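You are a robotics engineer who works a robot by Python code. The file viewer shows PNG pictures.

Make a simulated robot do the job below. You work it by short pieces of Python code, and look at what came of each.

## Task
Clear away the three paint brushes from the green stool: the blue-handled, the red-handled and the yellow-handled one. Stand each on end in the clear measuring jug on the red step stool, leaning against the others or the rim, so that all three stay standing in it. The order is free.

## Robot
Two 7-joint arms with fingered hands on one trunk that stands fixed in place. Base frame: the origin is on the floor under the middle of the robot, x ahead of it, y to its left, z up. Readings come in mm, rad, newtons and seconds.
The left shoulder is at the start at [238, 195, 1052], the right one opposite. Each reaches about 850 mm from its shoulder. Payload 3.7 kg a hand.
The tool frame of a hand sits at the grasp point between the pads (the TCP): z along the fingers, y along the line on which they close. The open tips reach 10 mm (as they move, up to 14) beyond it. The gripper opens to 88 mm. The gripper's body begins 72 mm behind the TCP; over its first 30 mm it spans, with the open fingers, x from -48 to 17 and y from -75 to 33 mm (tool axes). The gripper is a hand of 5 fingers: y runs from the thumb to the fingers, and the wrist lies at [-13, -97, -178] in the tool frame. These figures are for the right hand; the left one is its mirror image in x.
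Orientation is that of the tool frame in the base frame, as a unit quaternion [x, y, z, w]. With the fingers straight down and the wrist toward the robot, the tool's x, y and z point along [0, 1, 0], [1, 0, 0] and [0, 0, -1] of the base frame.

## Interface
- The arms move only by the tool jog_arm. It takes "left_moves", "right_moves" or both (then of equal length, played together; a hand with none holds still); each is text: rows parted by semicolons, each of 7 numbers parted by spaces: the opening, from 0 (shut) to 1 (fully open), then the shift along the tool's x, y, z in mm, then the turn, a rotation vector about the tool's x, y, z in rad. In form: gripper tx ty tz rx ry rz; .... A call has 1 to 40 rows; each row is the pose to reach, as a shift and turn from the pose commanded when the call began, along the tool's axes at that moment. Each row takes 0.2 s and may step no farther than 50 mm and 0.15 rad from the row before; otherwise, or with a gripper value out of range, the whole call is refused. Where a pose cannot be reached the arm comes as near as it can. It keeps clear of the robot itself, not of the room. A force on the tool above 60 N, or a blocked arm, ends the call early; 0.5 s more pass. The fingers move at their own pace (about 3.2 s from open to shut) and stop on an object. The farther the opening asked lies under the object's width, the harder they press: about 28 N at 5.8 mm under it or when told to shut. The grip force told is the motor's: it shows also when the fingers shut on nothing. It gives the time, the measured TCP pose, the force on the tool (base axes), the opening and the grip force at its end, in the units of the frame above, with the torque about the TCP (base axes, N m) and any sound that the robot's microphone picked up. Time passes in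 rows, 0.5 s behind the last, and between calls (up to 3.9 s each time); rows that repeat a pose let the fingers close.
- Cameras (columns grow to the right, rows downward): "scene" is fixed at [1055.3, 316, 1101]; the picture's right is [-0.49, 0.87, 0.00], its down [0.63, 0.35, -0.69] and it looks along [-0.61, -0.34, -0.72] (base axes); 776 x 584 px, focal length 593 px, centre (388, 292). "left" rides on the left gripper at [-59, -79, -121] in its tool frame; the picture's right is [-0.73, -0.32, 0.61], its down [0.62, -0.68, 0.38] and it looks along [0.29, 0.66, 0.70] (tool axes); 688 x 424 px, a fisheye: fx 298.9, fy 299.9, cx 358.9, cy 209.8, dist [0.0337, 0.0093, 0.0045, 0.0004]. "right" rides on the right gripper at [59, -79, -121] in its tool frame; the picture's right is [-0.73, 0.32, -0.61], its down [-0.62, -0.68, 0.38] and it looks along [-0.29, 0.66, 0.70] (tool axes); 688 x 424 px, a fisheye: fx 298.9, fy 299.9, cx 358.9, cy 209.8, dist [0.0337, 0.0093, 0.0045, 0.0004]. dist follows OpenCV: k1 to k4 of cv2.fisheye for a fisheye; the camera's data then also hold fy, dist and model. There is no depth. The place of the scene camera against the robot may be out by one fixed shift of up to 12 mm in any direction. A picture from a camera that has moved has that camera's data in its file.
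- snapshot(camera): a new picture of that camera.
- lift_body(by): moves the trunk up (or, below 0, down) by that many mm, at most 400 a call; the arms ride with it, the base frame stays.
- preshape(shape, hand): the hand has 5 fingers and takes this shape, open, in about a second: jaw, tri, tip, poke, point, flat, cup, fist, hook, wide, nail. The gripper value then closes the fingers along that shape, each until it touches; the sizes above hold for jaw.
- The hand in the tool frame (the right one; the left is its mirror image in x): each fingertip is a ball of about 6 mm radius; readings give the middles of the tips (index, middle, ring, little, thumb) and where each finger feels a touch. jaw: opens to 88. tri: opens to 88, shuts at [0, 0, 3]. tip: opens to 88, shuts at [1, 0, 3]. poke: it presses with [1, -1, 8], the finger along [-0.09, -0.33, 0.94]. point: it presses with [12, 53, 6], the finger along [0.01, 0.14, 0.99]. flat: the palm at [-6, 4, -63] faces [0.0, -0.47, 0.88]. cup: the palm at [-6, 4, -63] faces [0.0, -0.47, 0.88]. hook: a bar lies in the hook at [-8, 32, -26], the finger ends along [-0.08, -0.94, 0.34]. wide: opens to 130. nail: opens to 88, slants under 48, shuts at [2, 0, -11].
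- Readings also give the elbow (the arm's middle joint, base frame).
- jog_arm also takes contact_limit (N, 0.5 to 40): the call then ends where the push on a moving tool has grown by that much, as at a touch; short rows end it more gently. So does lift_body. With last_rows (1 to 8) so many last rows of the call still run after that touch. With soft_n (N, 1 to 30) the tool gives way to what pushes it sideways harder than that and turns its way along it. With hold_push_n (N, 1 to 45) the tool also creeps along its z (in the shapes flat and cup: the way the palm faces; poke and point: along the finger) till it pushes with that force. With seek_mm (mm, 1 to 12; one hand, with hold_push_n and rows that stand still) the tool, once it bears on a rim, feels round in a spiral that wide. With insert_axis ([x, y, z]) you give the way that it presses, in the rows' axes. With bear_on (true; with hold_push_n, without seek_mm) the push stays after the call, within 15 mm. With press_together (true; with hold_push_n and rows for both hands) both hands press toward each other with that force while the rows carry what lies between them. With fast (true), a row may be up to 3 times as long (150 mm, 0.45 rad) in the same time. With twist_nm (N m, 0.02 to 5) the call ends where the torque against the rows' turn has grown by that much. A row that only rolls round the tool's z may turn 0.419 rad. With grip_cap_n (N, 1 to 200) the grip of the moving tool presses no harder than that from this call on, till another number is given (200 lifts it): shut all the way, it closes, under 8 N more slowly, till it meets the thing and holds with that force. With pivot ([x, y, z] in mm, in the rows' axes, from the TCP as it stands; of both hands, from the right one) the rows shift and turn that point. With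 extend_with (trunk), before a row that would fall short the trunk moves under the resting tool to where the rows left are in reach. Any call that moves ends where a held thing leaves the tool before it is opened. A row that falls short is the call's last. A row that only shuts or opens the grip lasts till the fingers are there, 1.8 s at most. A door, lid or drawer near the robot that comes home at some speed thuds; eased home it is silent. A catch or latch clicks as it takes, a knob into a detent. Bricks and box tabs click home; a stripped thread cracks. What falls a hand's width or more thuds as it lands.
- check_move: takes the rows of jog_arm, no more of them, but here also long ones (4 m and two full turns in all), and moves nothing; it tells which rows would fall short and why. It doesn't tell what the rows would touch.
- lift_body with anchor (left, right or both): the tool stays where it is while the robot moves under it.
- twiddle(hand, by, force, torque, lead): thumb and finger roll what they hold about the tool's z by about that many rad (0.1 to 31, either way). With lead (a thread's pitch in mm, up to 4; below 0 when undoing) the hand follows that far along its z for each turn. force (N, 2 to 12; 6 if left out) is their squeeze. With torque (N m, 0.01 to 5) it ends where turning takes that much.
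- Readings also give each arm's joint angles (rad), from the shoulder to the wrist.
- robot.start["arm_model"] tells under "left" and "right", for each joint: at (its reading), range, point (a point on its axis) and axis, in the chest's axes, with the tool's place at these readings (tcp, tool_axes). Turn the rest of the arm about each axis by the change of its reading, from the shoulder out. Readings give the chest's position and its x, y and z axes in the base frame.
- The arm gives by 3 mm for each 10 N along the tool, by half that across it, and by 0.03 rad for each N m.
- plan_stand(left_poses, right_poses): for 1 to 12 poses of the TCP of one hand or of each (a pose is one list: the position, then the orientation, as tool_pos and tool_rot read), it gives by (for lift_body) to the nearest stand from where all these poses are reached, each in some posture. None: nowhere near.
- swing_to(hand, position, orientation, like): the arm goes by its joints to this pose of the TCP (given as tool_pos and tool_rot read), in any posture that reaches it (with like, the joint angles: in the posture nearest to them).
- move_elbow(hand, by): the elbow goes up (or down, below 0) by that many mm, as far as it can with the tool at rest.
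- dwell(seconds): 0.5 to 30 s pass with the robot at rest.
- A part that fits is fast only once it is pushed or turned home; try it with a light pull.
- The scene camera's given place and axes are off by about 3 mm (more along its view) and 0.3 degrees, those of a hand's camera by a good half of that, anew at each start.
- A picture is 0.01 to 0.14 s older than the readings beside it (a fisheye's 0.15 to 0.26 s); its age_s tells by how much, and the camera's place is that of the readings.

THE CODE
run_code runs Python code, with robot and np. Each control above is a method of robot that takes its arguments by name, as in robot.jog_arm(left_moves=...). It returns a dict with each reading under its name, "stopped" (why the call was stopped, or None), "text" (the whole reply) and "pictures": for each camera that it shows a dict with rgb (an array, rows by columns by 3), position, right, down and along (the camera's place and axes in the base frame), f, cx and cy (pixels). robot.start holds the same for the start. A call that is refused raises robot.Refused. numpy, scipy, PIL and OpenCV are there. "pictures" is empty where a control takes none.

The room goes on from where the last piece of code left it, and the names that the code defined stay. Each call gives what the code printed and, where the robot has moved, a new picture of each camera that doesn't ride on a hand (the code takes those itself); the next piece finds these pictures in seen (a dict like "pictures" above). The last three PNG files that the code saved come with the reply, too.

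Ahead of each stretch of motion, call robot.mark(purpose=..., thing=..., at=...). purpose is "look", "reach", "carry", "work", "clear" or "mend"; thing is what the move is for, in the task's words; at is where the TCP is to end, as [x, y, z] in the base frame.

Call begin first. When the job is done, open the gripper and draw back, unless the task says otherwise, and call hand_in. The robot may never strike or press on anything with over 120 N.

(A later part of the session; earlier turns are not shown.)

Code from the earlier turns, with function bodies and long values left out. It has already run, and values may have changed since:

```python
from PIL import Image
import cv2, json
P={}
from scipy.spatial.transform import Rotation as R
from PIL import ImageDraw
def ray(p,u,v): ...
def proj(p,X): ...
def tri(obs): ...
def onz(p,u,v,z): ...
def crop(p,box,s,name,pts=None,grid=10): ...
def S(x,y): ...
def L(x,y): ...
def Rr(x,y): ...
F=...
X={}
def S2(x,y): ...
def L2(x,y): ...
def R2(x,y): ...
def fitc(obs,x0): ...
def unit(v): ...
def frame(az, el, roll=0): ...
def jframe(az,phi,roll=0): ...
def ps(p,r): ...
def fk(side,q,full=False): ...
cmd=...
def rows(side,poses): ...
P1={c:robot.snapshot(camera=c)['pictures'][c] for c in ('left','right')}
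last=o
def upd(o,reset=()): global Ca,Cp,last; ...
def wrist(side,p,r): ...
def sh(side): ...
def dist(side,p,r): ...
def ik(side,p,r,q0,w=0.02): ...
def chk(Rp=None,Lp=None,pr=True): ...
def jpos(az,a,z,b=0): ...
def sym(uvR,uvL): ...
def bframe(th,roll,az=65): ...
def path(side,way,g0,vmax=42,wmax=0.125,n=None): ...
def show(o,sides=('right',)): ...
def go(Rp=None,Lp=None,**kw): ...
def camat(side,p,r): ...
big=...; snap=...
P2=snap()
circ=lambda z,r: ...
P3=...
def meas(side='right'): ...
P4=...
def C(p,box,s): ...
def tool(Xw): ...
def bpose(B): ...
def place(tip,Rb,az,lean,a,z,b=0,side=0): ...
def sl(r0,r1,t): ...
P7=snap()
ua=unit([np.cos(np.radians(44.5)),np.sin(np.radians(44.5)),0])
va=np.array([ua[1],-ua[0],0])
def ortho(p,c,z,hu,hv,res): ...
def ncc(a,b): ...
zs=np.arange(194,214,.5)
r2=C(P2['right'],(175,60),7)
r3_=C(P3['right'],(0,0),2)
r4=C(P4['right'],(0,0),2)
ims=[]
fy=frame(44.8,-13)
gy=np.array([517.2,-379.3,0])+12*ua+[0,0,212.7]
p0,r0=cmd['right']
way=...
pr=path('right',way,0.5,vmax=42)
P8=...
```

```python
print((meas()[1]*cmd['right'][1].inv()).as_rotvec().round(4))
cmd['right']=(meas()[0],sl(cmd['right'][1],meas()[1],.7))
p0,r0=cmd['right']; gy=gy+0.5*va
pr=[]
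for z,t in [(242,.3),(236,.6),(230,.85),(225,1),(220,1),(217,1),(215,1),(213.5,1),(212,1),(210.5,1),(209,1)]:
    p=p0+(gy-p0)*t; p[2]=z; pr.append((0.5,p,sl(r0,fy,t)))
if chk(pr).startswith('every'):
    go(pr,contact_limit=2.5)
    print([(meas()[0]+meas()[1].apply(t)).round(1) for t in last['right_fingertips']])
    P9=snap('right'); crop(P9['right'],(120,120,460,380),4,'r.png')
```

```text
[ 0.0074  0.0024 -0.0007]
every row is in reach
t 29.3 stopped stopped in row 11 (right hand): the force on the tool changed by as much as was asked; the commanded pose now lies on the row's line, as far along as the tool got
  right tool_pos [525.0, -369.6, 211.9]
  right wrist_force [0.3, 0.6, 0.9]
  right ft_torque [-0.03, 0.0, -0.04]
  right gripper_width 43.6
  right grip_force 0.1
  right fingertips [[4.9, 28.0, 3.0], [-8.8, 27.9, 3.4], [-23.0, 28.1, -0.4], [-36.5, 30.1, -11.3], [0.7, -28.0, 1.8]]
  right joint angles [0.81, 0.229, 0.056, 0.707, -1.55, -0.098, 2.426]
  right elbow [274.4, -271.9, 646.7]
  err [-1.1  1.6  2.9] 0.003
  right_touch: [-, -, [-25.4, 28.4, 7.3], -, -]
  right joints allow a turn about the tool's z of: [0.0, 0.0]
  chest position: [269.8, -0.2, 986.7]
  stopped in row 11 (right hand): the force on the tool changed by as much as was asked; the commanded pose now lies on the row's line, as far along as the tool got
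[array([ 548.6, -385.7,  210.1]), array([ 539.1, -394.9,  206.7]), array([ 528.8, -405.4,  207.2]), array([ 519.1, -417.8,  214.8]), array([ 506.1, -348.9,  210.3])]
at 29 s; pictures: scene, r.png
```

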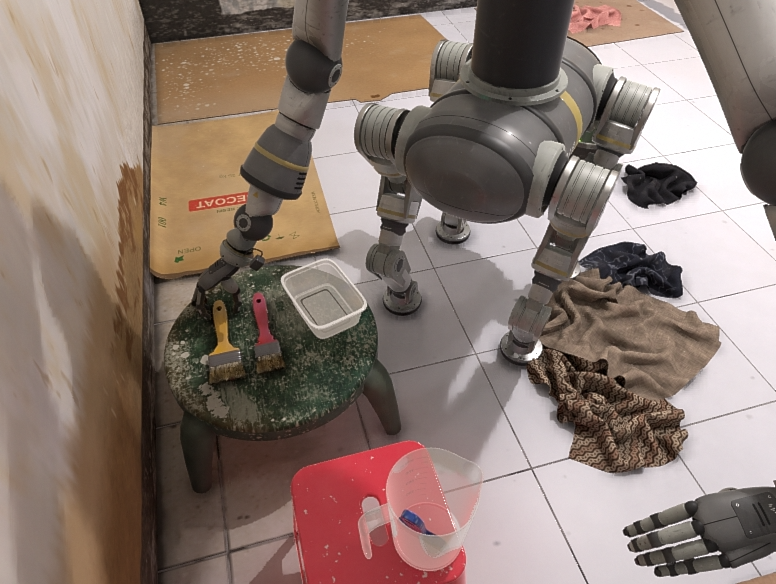

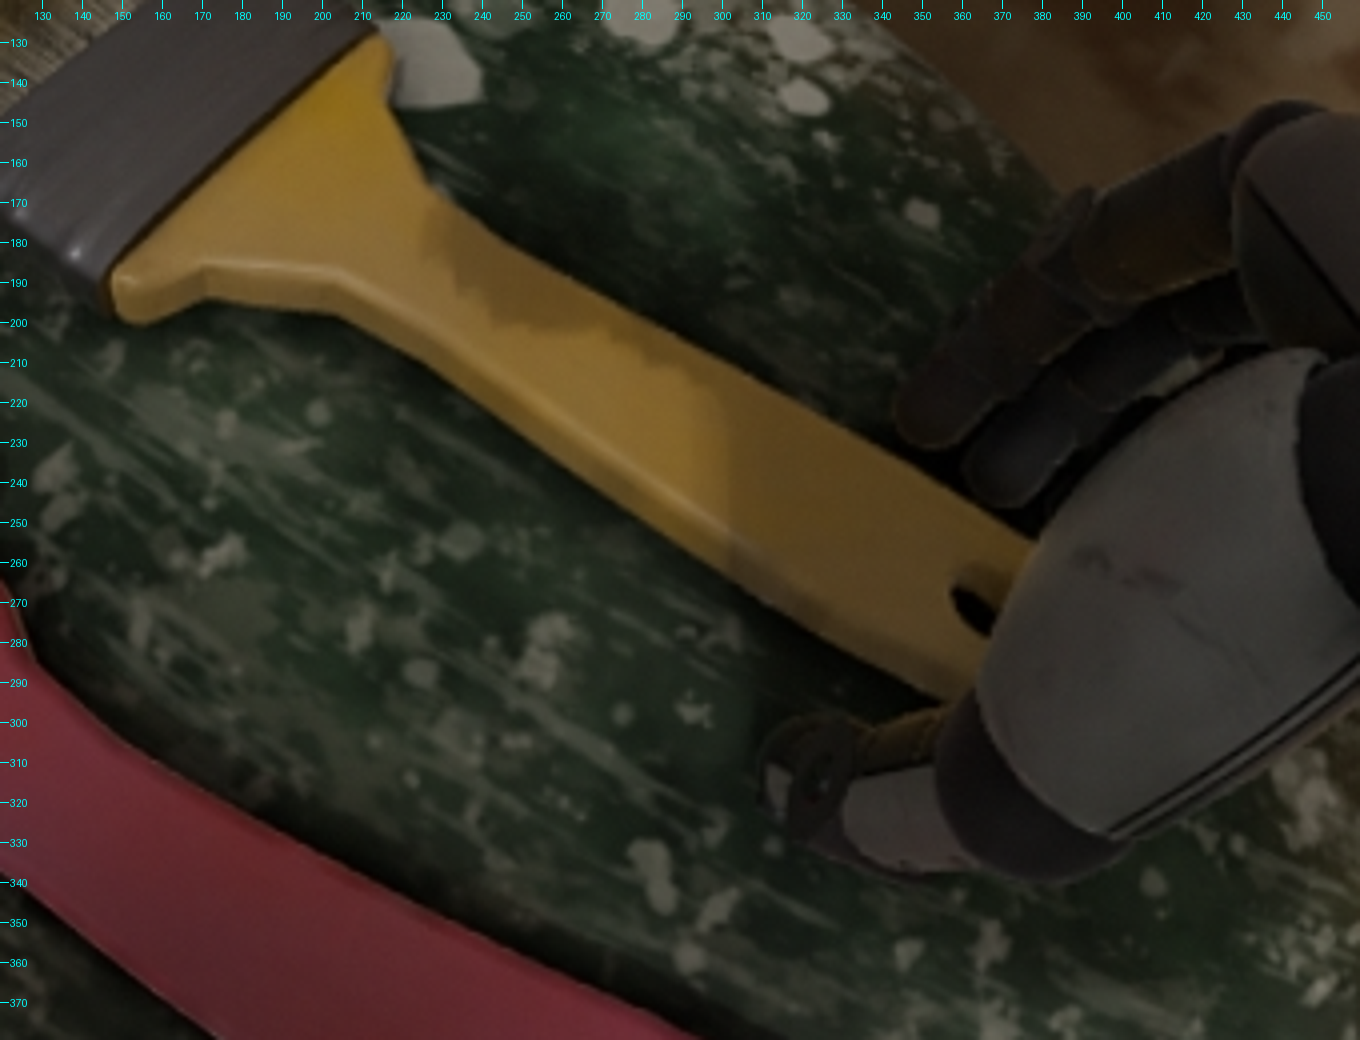

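```python
p0,r0=cmd['right']; p=p0+[0,0,.5]+0.8*va
go([(0,p,r0)]*2,grip_cap_n=24)
P9=snap('right'); big(P9['right'],'r.png')
```

```text
t 31.6 stopped None
  right tool_pos [525.1, -370.1, 212.3]
  right wrist_force [-0.2, 0.3, 0.1]
  right ft_torque [0.03, 0.0, -0.04]
  right gripper_width 18.7
  right grip_force 19.9
  right fingertips [[4.1, 15.1, 3.2], [-9.1, 13.6, 2.9], [-23.5, 12.6, 0.3], [-35.8, 10.5, -9.3], [0.0, -17.8, 1.5]]
  right joint angles [0.81, 0.229, 0.059, 0.709, -1.541, -0.096, 2.417]
  right elbow [274.4, -271.9, 646.7]
  err [-0.5  0.1 -0.1] 0.002
  right_touch: [[4.3, 12.3, 3.5], [-7.1, 11.5, 3.1], [-21.9, 9.3, -0.1], -, [0.4, -14.6, 1.8]]
  right joints allow a turn about the tool's z of: [0.0, 0.0]
  chest position: [269.9, -0.2, 986.7]
at 32 s; pictures: scene, r.png
```

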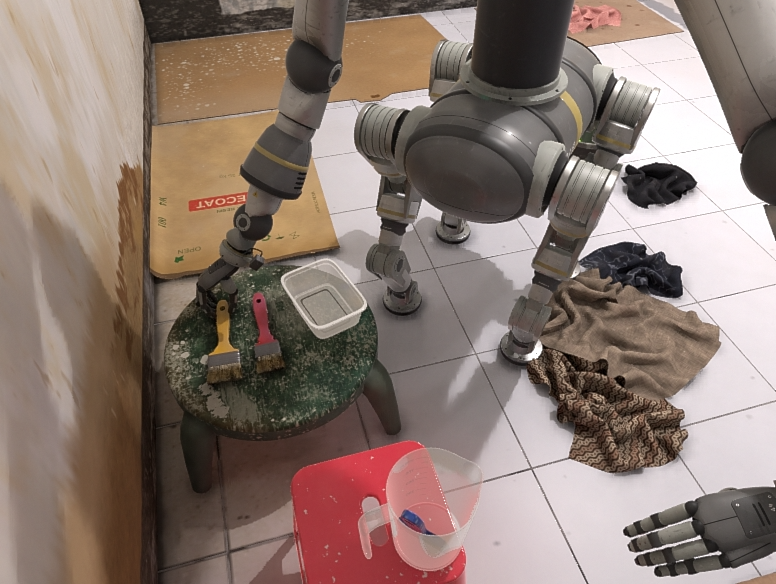

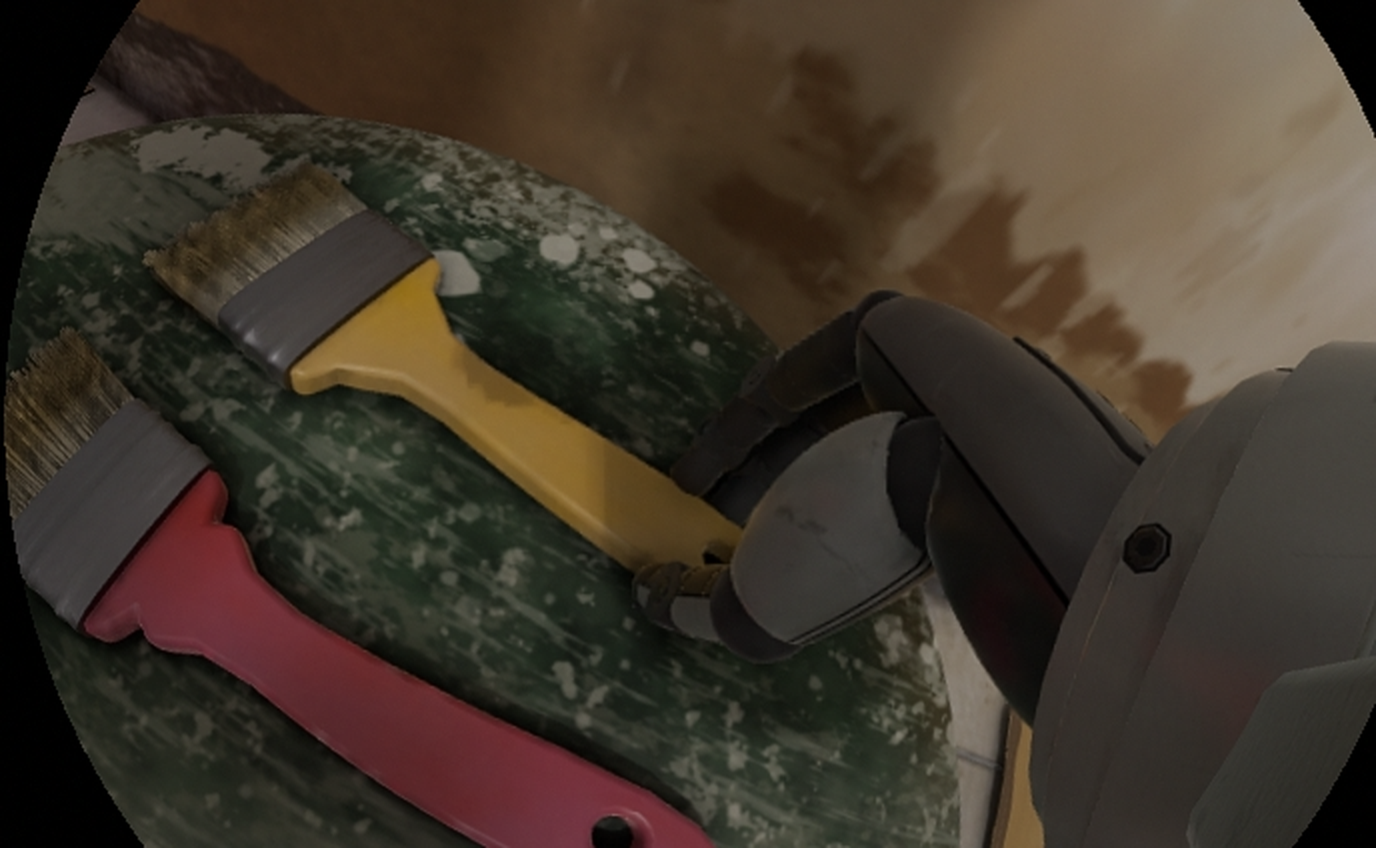

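```python
robot.mark(purpose='carry',thing='yellow-handled paint brush',at=list(jpos(0,5,408)))
p0,r0=cmd['right']
pr=path('right',[(0,p0+[0,0,30],r0),(0,p0+[5,10,90],r0*R.from_rotvec([0,-0.1,0]))],0,vmax=16)
if chk(pr).startswith('every'):
    go(pr)
    P10=snap(); big(P10['right'],'r.png'); crop(P10['scene'],(160,240,300,400),6,'s.png')
```

```text
every row is in reach
t 33.1 stopped stopped in row 6 (right hand): the held thing left the tool; the commanded pose is now the measured one
  right tool_pos [529.1, -368.2, 278.7]
  right wrist_force [0.4, -0.3, 0.1]
  right ft_torque [0.0, 0.0, -0.04]
  right gripper_width 2.8
  right grip_force 0.1
  right fingertips [[4.8, 7.4, 2.5], [-8.5, 4.9, 3.6], [-23.1, 9.7, 0.5], [-36.7, 5.2, -10.6], [0.7, -6.2, 1.1]]
  right joint angles [0.625, 0.499, -0.321, 1.241, -0.52, -0.499, 1.813]
  right elbow [221.0, -345.6, 681.3]
  err [ -1.5  -8.  -23.7] 0.054
  right joints allow a turn about the tool's z of: [2.793, -2.094]
  chest position: [269.8, -0.2, 986.7]
  stopped in row 6 (right hand): the held thing left the tool; the commanded pose is now the measured one
at 33 s; pictures: scene, r.png, s.png
```

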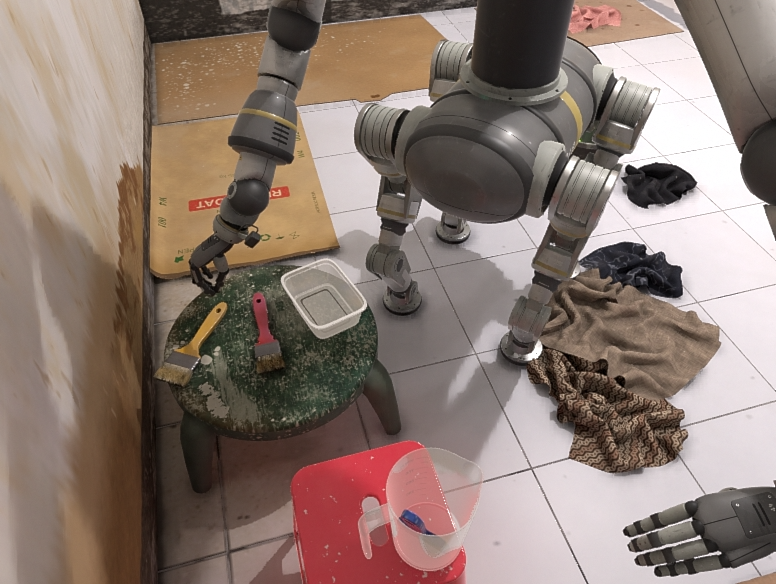

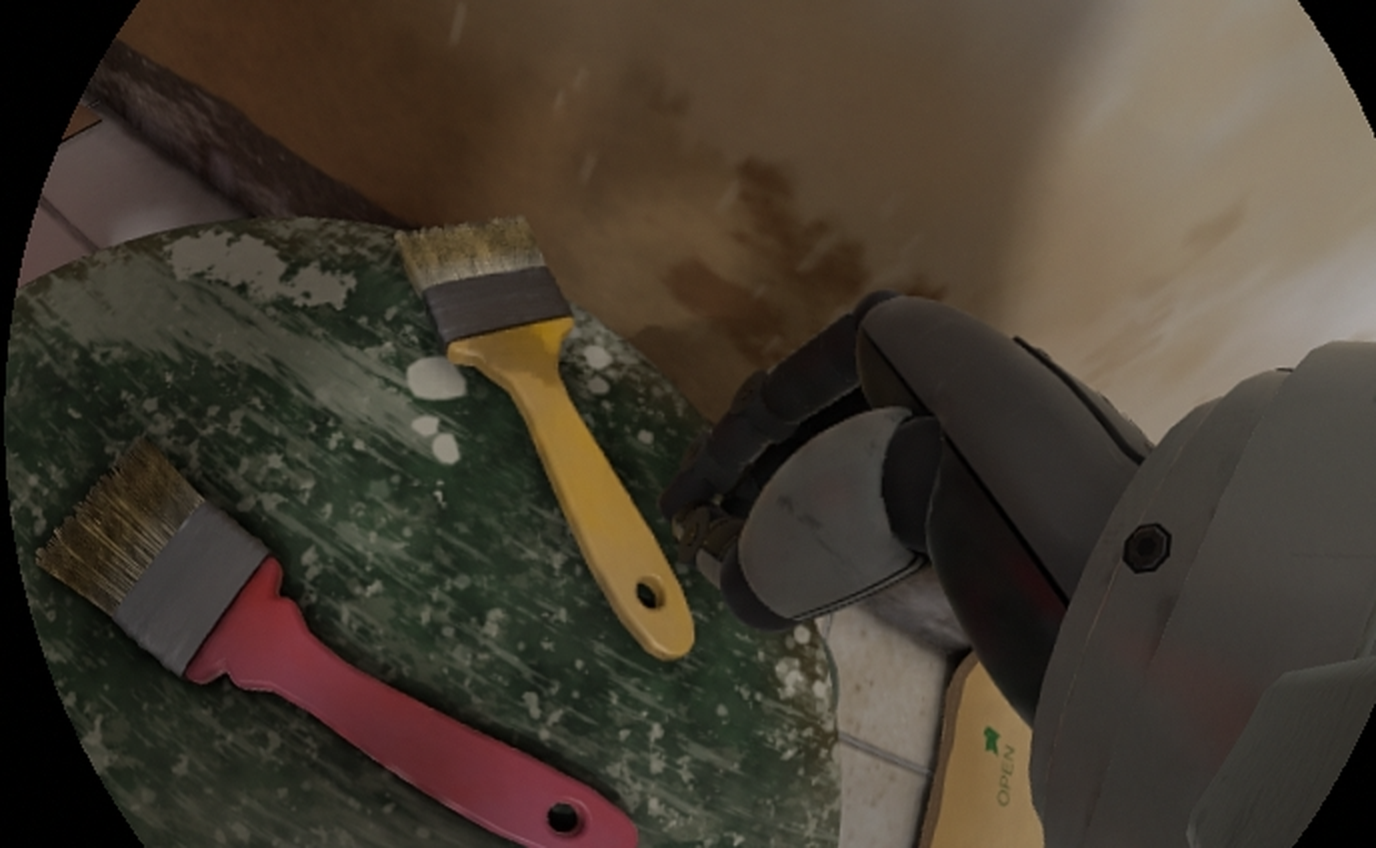

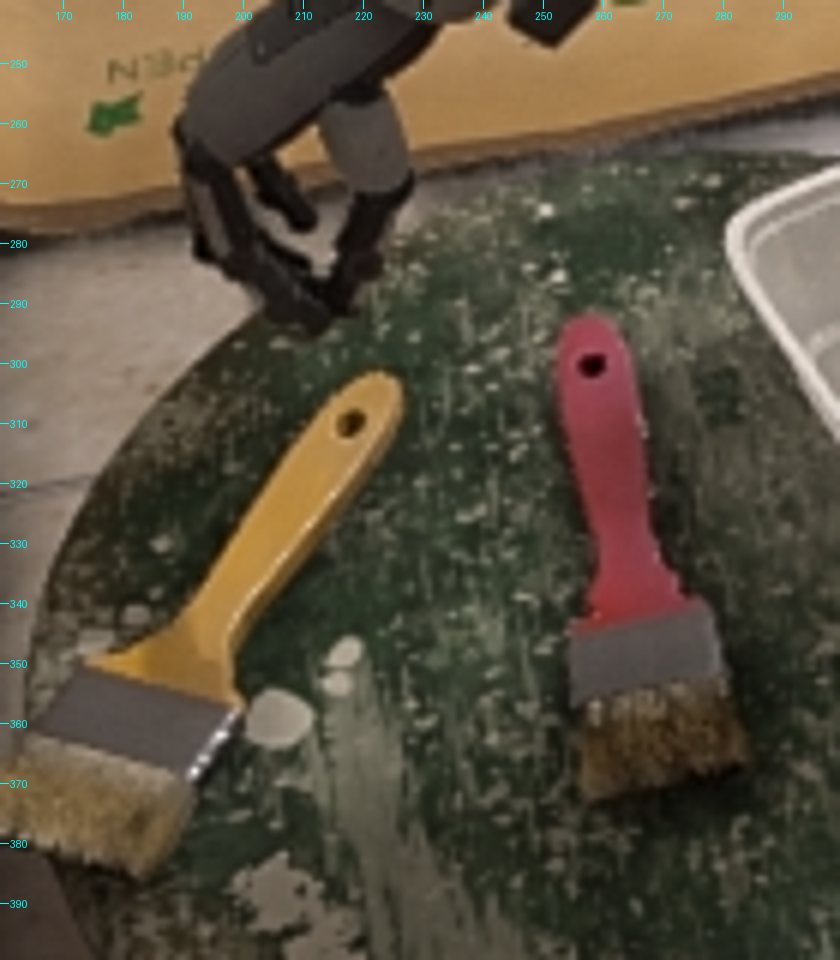

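```python
s_=C(P10['scene'],(160,240),6); r_=C(P10['right'],(0,0),2)
Y={}
for k,o in {'hole':[s_(350,423),r_(650,592)],'fo':[s_(83,664),r_(572,316)],'fi':[s_(241,708),r_(447,342)],'bi':[s_(146,882),r_(396,234)]}.items():
    Y[k],e=tri(o); print(k,Y[k],e)
yax=unit((Y['fo']+Y['fi'])/2-Y['hole']); yaz=np.degrees(np.arctan2(yax[1],yax[0])); print(yax,yaz)
for s in (12,45,65,80): print(s,[dist('right',np.r_[(Y['hole']+s*yax)[:2],212],frame(yaz,-th,ro)) for th,ro in ((0,0),(8,0),(13,0),(13,-3))])
ua0,va0=ua.copy(),va.copy()
ims=[ortho(P8['right'],(X['y_hole']+85*ua)[:2],213,120,45,.25),ortho(P9['right'],(X['y_hole']+85*ua)[:2],213,120,45,.25)]
ua=unit(yax*[1,1,0]); va=np.array([ua[1],-ua[0],0]); ims.append(ortho(P10['right'],(Y['hole']+85*ua)[:2],213,120,45,.25)); ua,va=ua0,va0
Image.fromarray(np.clip(np.vstack(ims)*1.6,0,255).astype('uint8')).save('s.png')
```

```text
hole [ 526.2 -374.8  220.9] [2.4, 2.4]
fo [ 645.3 -380.9  219.4] [2.0, 2.0]
fi [ 634.6 -326.1  219.1] [2.2, 2.2]
bi [ 696.5 -310.6  214.4] [3.1, 3.1]
[ 0.98281629  0.18403505 -0.01425624] 10.605969252326638
12 [629, 624, 624, 627]
45 [640, 635, 633, 637]
65 [648, 642, 640, 643]
80 [654, 647, 645, 649]
at 33 s; pictures: s.png
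```

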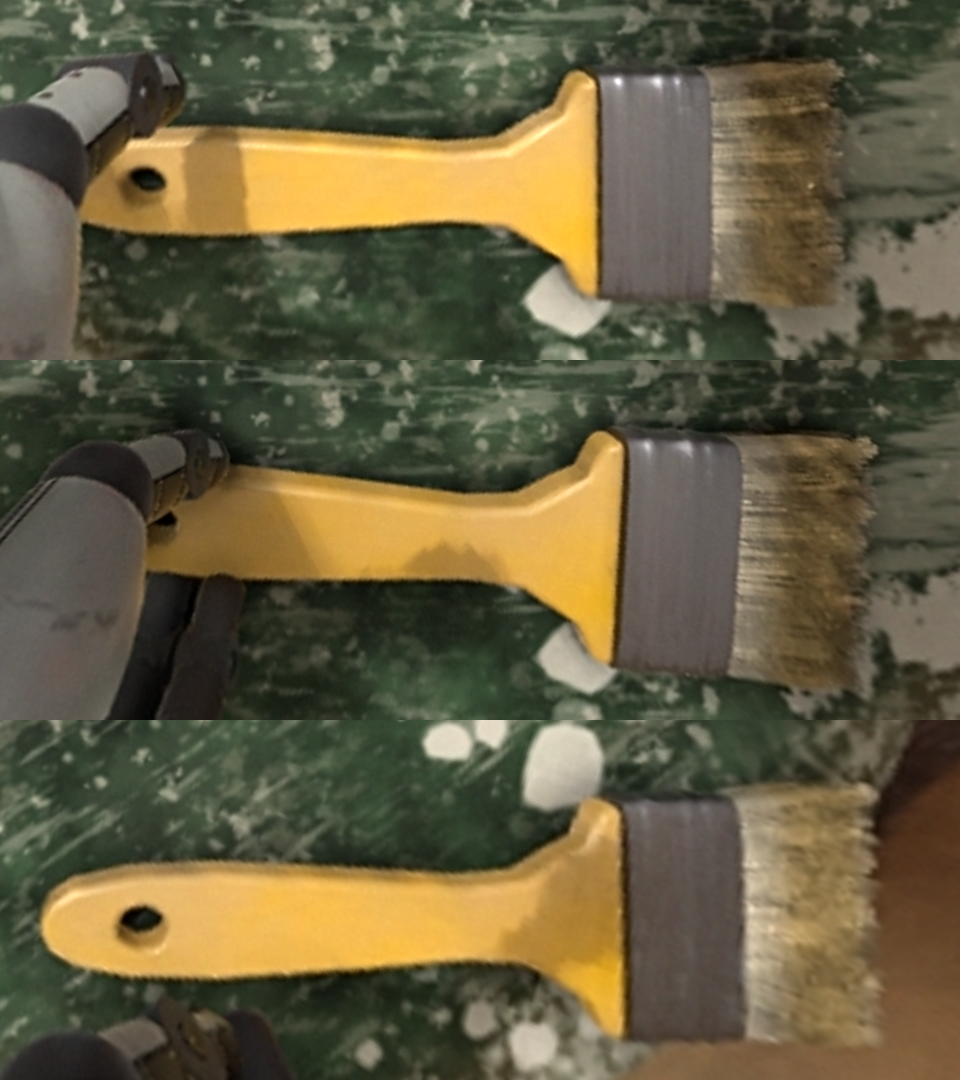

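```python
rh=np.array([461.2,-323.5,0])
for s in (20,55):
  for th in (0,12,18,25):
    g=rh+s*ua+[0,0,198]; fr=frame(44.8,-th)
    print(s,th,dist('right',g,fr),end=' '); chk([(0.42,g+[0,0,50],fr),(0.42,g,fr)])
crop(P3['right'],(185,30,400,215),6,'r.png')
crop(P10['right'],(10,210,330,424),4,'r2.png')
```

```text
20 0 608 every row is in reach
20 12 613 every row is in reach
20 18 619 every row is in reach
20 25 629 right hand would fall short: row 2 (row 2: joint 7 at its end (1 is at the shoulder); short by 38.0 mm and 0.0 rad; another posture of the arm reaches the last pose)
55 0 612 every row is in reach
55 12 615 every row is in reach
55 18 620 every row is in reach
55 25 629 right hand would fall short: row 2 (row 2: joint 7 at its end (1 is at the shoulder); short by 25.0 mm and 0.0 rad; no clear posture reaches the last pose from here)
at 33 s; pictures: scene, r.png, r2.png
```

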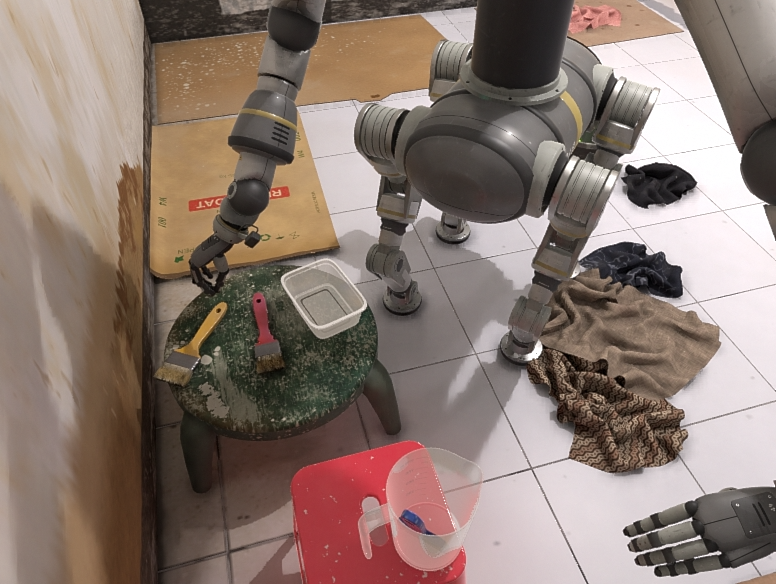

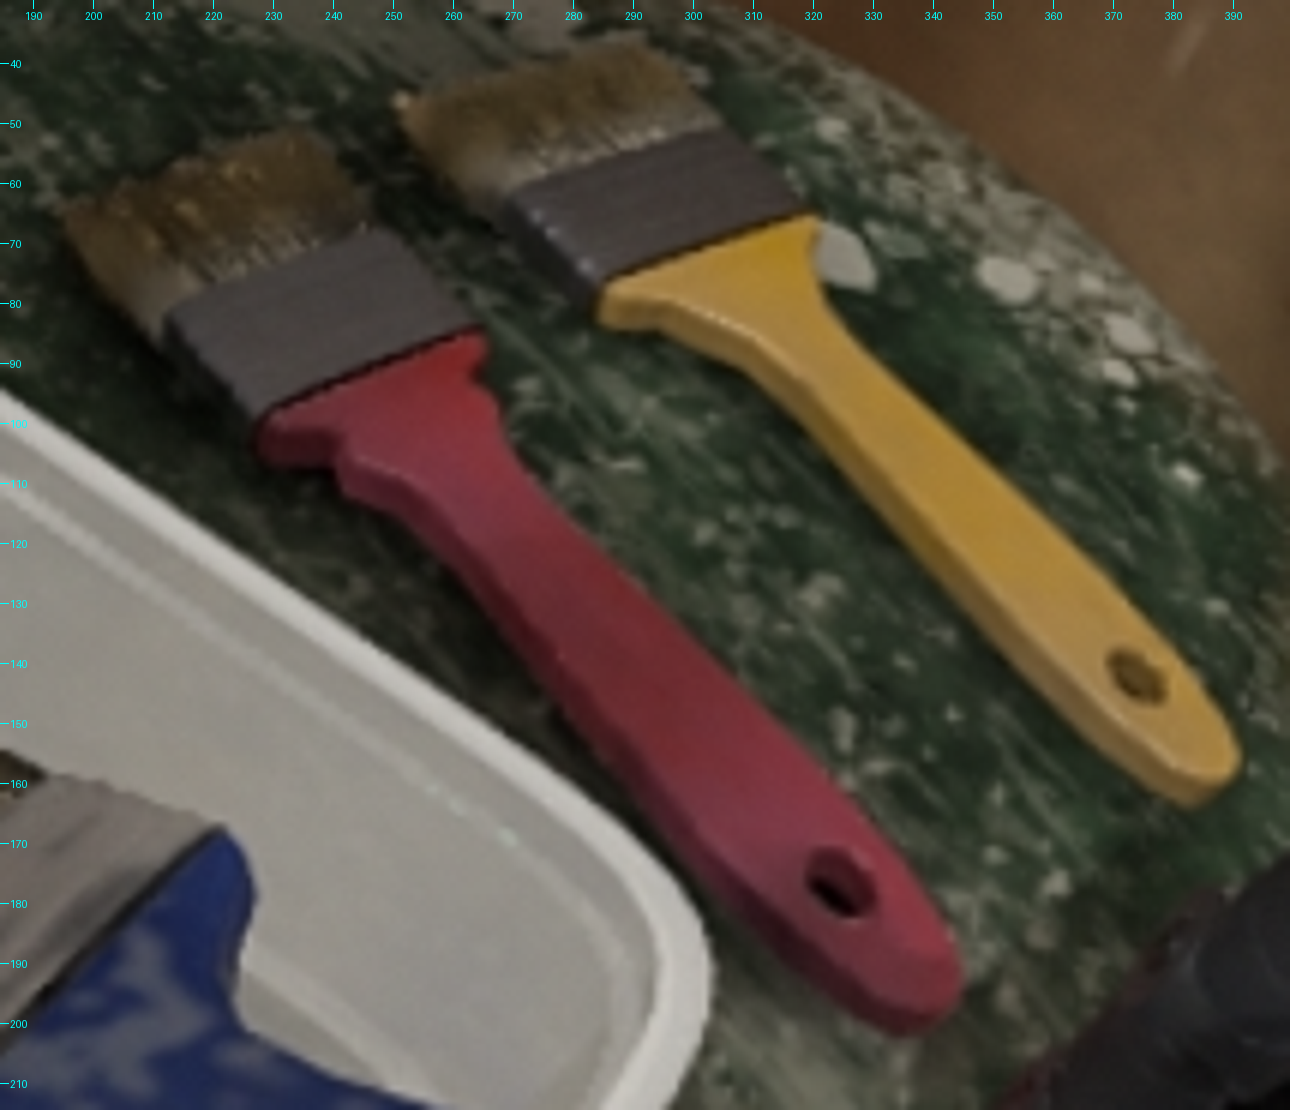

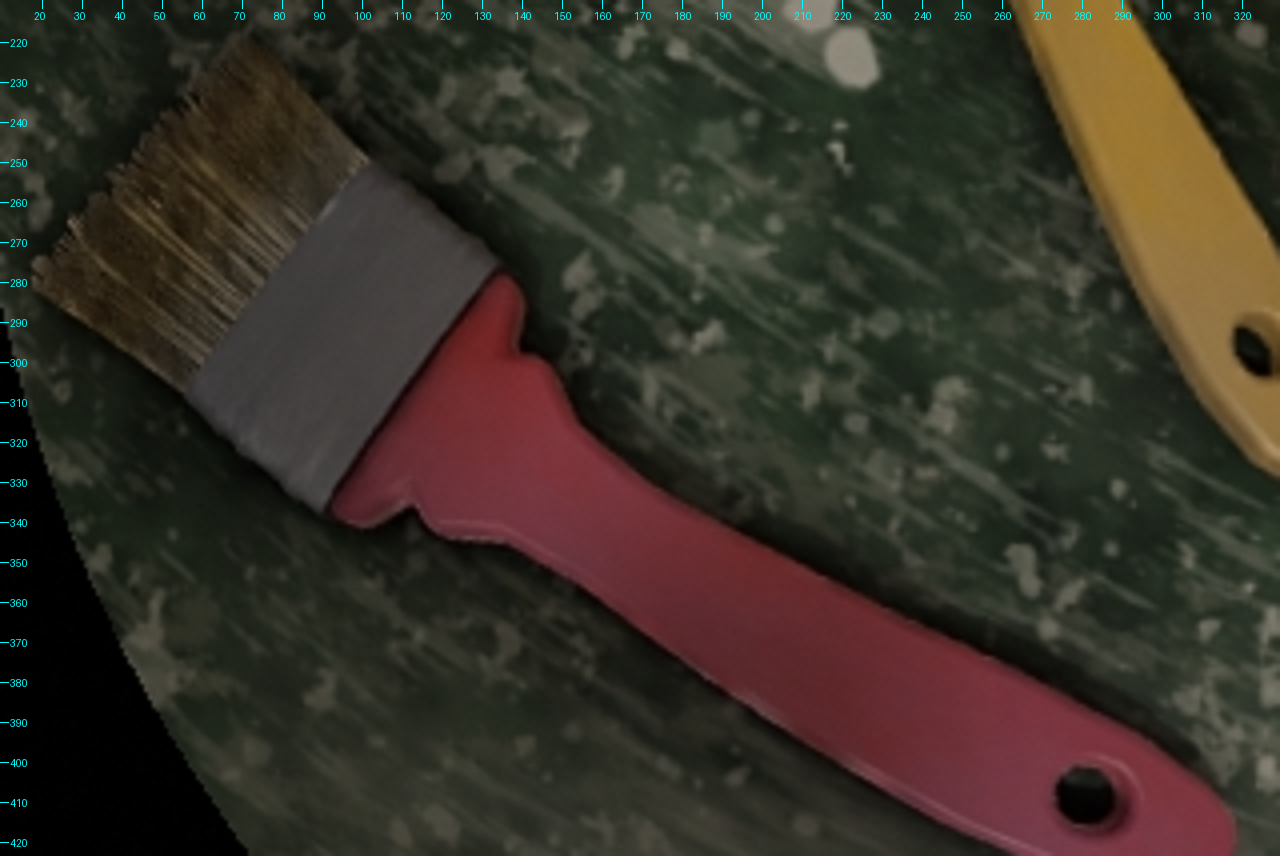

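```python
fr=frame(45.2,-16); gr=rh+60*ua-0.7*va+[0,0,207]
tcp=gr-fr.apply([2,0,-11])
robot.mark(purpose='reach',thing='red-handled paint brush',at=list(tcp))
o=robot.preshape(shape='nail',hand='right'); show(o); upd(o)
P11=snap()
cmd['right']=meas()
pr=path('right',[(0.7,(cmd['right'][0]+tcp)/2*[1,1,0]+[0,0,268],sl(cmd['right'][1],fr,.5)),(0.42,tcp+[0,0,28],fr)],1,vmax=16)
if chk(pr+[(0.42,tcp-[0,0,3],fr)]).startswith('every'):
    go(pr)
    print([(meas()[0]+meas()[1].apply(t)).round(1) for t in last['right_fingertips']])
    P12=snap(); crop(P12['right'],(120,120,460,380),4,'r.png',[gr+[0,0,7]]); crop(P12['scene'],(210,260,320,380),9,'s.png')
```

```text
t 34.0 stopped None
  right tool_pos [529.0, -368.4, 278.4]
  right wrist_force [0.1, 0.9, -0.6]
  right ft_torque [0.03, 0.01, -0.04]
  right gripper_width 79.3
  right grip_force 0.0
  right fingertips [[1.0, 46.0, 2.7], [-7.3, -3.5, -38.2], [-21.2, -7.1, -44.1], [-29.5, -9.1, -49.7], [0.0, -47.7, 2.0]]
  right joint angles [0.623, 0.497, -0.319, 1.239, -0.524, -0.496, 1.815]
  right elbow [221.0, -345.6, 681.3]
  err [-0.1 -0.2 -0.3] 0.002
  chest position: [269.9, -0.2, 986.7]
every row is in reach
t 37.7 stopped None
  right tool_pos [503.9, -279.1, 224.1]
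  right wrist_force [-0.4, -0.2, -0.5]
  right ft_torque [-0.01, 0.0, -0.01]
  right gripper_width 36.0
  right grip_force 0.1
  right fingertips [[0.8, 22.1, -11.1], [-7.3, -2.8, -39.9], [-21.0, -6.3, -47.2], [-30.4, -7.7, -51.3], [0.3, -24.4, -11.1]]
  right joint angles [0.723, 0.379, -0.574, 0.986, -1.018, -0.497, 2.452]
  right elbow [243.2, -302.4, 656.5]
  err [-0.4  1.1  0.2] 0.008
  right joints allow a turn about the tool's z of: [0.0, -0.524]
  chest position: [270.1, 0.9, 987.0]
[array([ 517.9, -296.4,  235. ]), array([ 489.3, -289.7,  260.5]), array([ 476.1, -298. ,  263.9]), array([ 467.9, -304.1,  265.3]), array([ 484.8, -263.7,  234.9])]
at 38 s; pictures: scene, r.png, s.png
```

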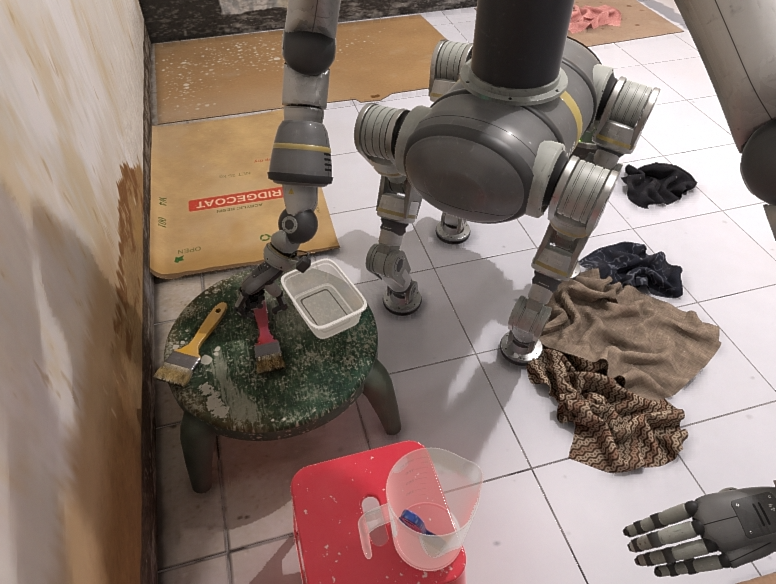

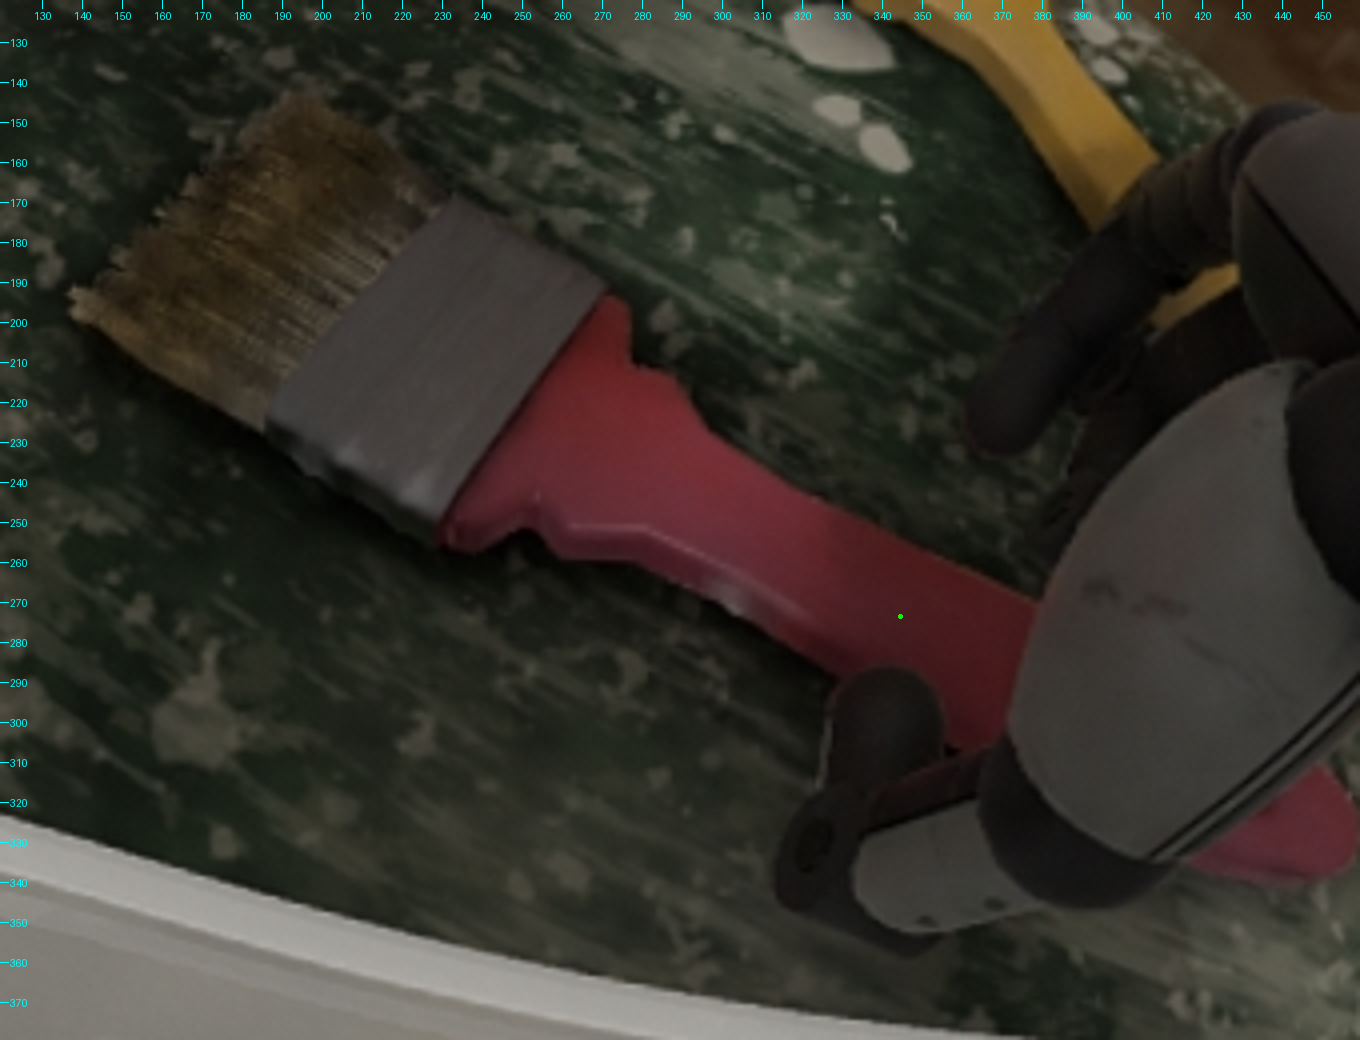

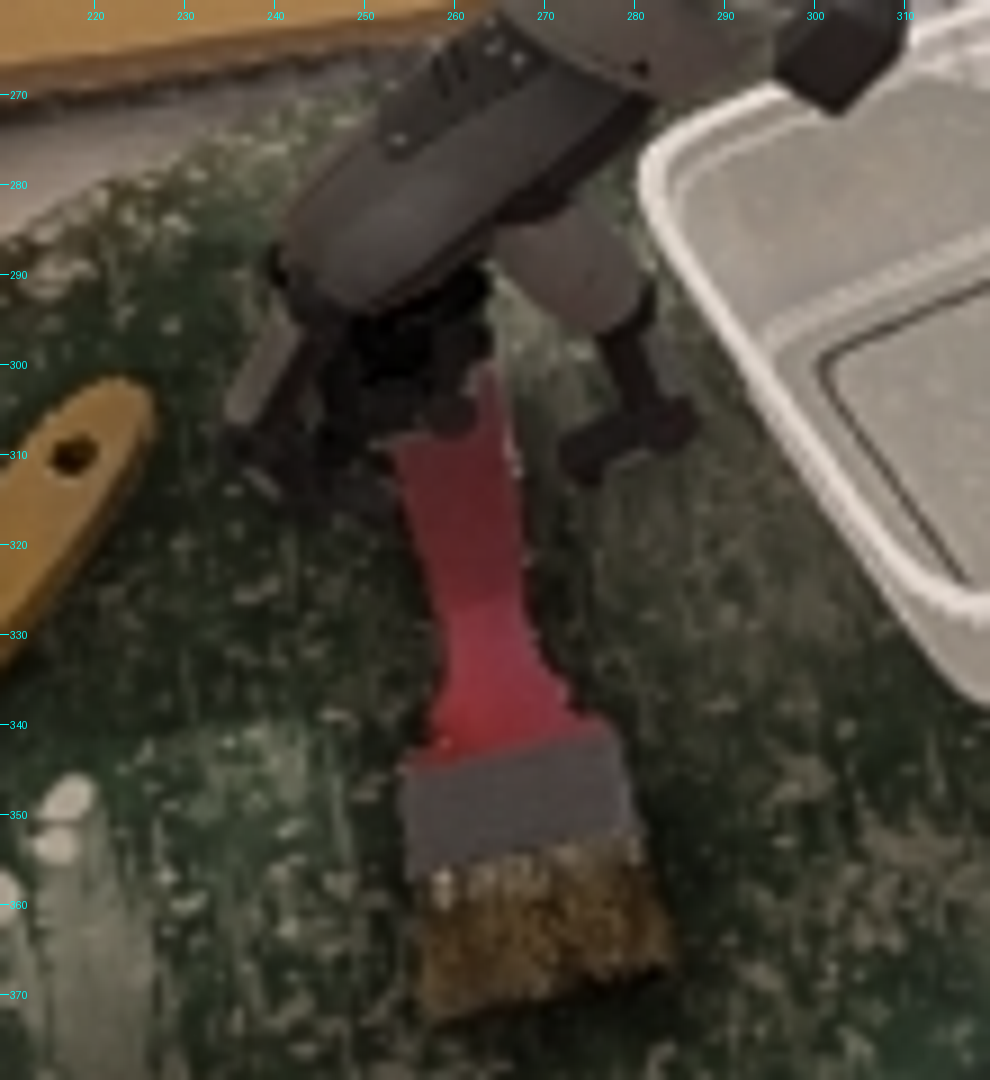

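```python
p0,r0=cmd['right']; off=meas()[0]-p0
tgt=gr-meas()[1].apply([0.7,-1,-11])-off
pr=[]
for dz,t in [(22,.3),(17,.6),(12,.9),(8,1),(5,1),(3,1),(1.5,1),(0,1),(-1.5,1),(-3,1),(-4.5,1)]:
    p=p0+(tgt-p0)*t; p[2]=tgt[2]+dz; pr.append((0.42,p,r0))
if chk(pr).startswith('every'):
    go(pr,contact_limit=3)
    print([(meas()[0]+meas()[1].apply(t)).round(1) for t in last['right_fingertips']])
    P13=snap(); crop(P13['right'],(120,120,460,380),4,'r.png',[gr+[0,0,7]]); crop(P13['scene'],(210,260,320,380),9,'s.png')
```

```text
every row is in reach
t 40.4 stopped stopped in row 11 (right hand): the force on the tool changed by as much as was asked; the commanded pose now lies on the row's line, as far along as the tool got
  right tool_pos [505.9, -280.4, 195.6]
  right wrist_force [-0.5, 1.0, 0.9]
  right ft_torque [0.0, 0.03, 0.0]
  right gripper_width 38.1
  right grip_force 0.1
  right fingertips [[1.2, 24.6, -11.0], [-6.9, -2.9, -39.2], [-20.8, -6.2, -46.4], [-30.4, -7.7, -51.3], [0.8, -25.5, -12.1]]
  right joint angles [0.833, 0.3, -0.613, 0.714, -1.286, -0.443, 2.747]
  right elbow [276.2, -274.4, 645.9]
  err [-0.3  0.7  4.1] 0.009
  right_touch: [-, [-11.0, 15.0, -18.7], -, -, -]
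  right joints allow a turn about the tool's z of: [0.0, -0.175]
  chest position: [270.1, 0.9, 987.0]
  stopped in row 11 (right hand): the force on the tool changed by as much as was asked; the commanded pose now lies on the row's line, as far along as the tool got
[array([ 522. , -299.1,  206.5]), array([ 491.7, -290.5,  231.5]), array([ 478.6, -299. ,  234.7]), array([ 470. , -305.4,  236.9]), array([ 486.2, -264.1,  207.5])]
at 40 s; pictures: scene, r.png, s.png
```

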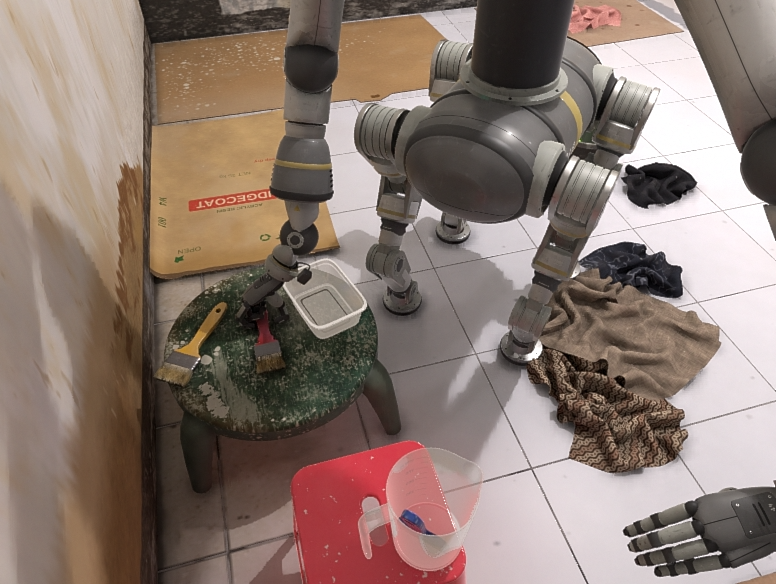

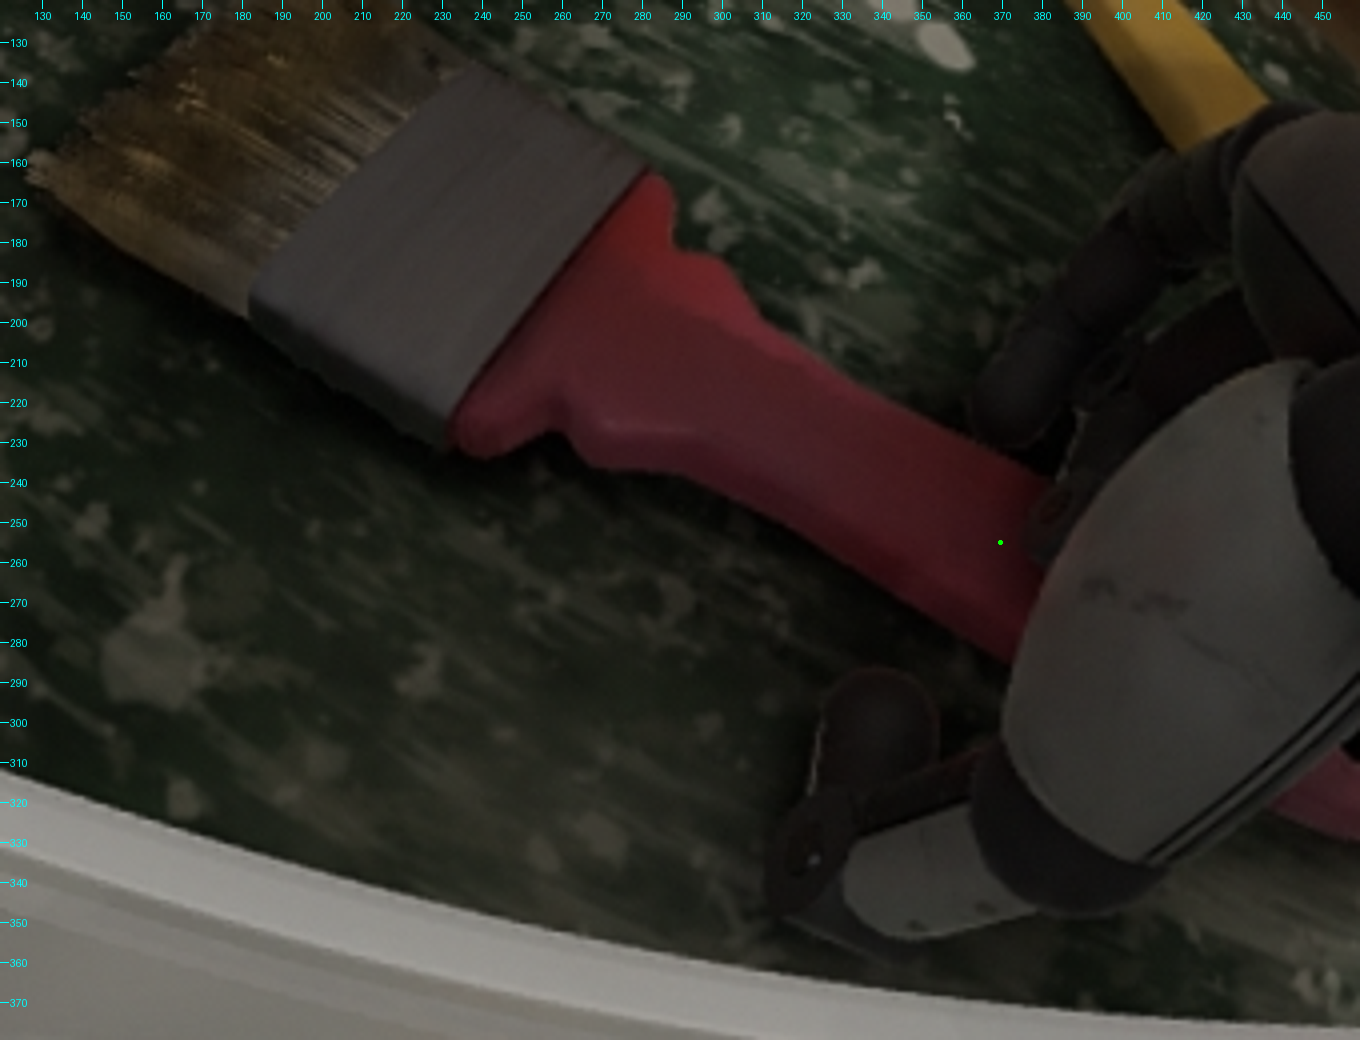

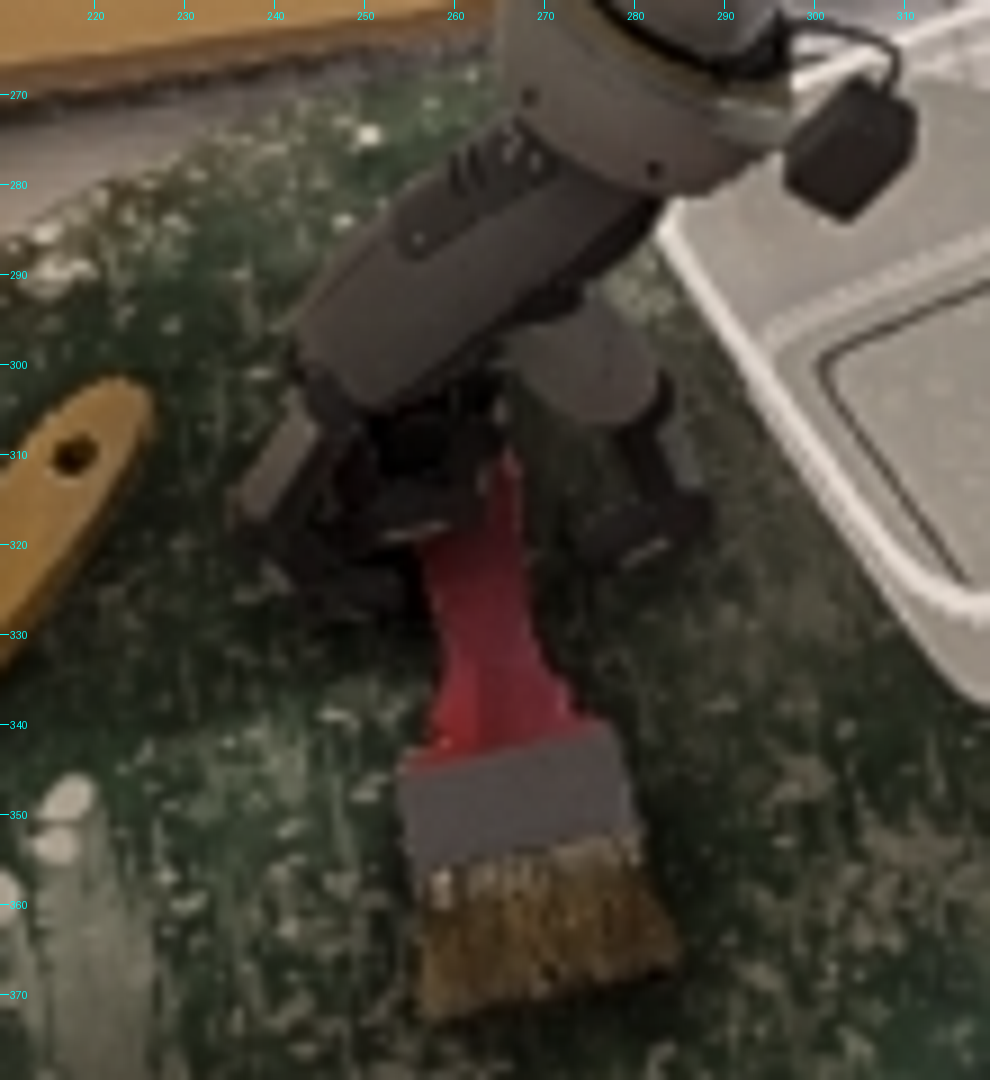

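```python
p0,r0=cmd['right']
go([(0,p0,r0)]*2,grip_cap_n=12)
P14=snap(); crop(P14['right'],(120,120,460,380),4,'r.png',[gr+[0,0,7]]); crop(P14['scene'],(210,260,320,380),9,'s.png')
```

```text
t 42.9 stopped None
  right tool_pos [506.0, -280.5, 195.4]
  right wrist_force [0.0, -0.1, -0.3]
  right ft_torque [0.01, 0.01, -0.01]
  right gripper_width 20.1
  right grip_force 12.2
  right fingertips [[1.7, 15.9, -11.9], [-6.8, -3.5, -46.0], [-20.9, -5.3, -51.3], [-29.8, -7.8, -56.8], [1.9, -13.1, -12.8]]
  right joint angles [0.833, 0.3, -0.613, 0.712, -1.288, -0.443, 2.751]
  right elbow [276.2, -274.4, 645.9]
  err [ 0.1 -0.1 -0.2] 0.0
  left_mean force: [-0.08, 0.02, 0.05]
  right_mean force: [0.03, 0.06, 0.31]
  right_touch: [[0.2, 11.9, -8.9], -, -, -, [2.1, -8.7, -9.0]]
  right joints allow a turn about the tool's z of: [0.0, -0.175]
  chest position: [270.2, 0.9, 986.9]
at 43 s; pictures: scene, r.png, s.png
```

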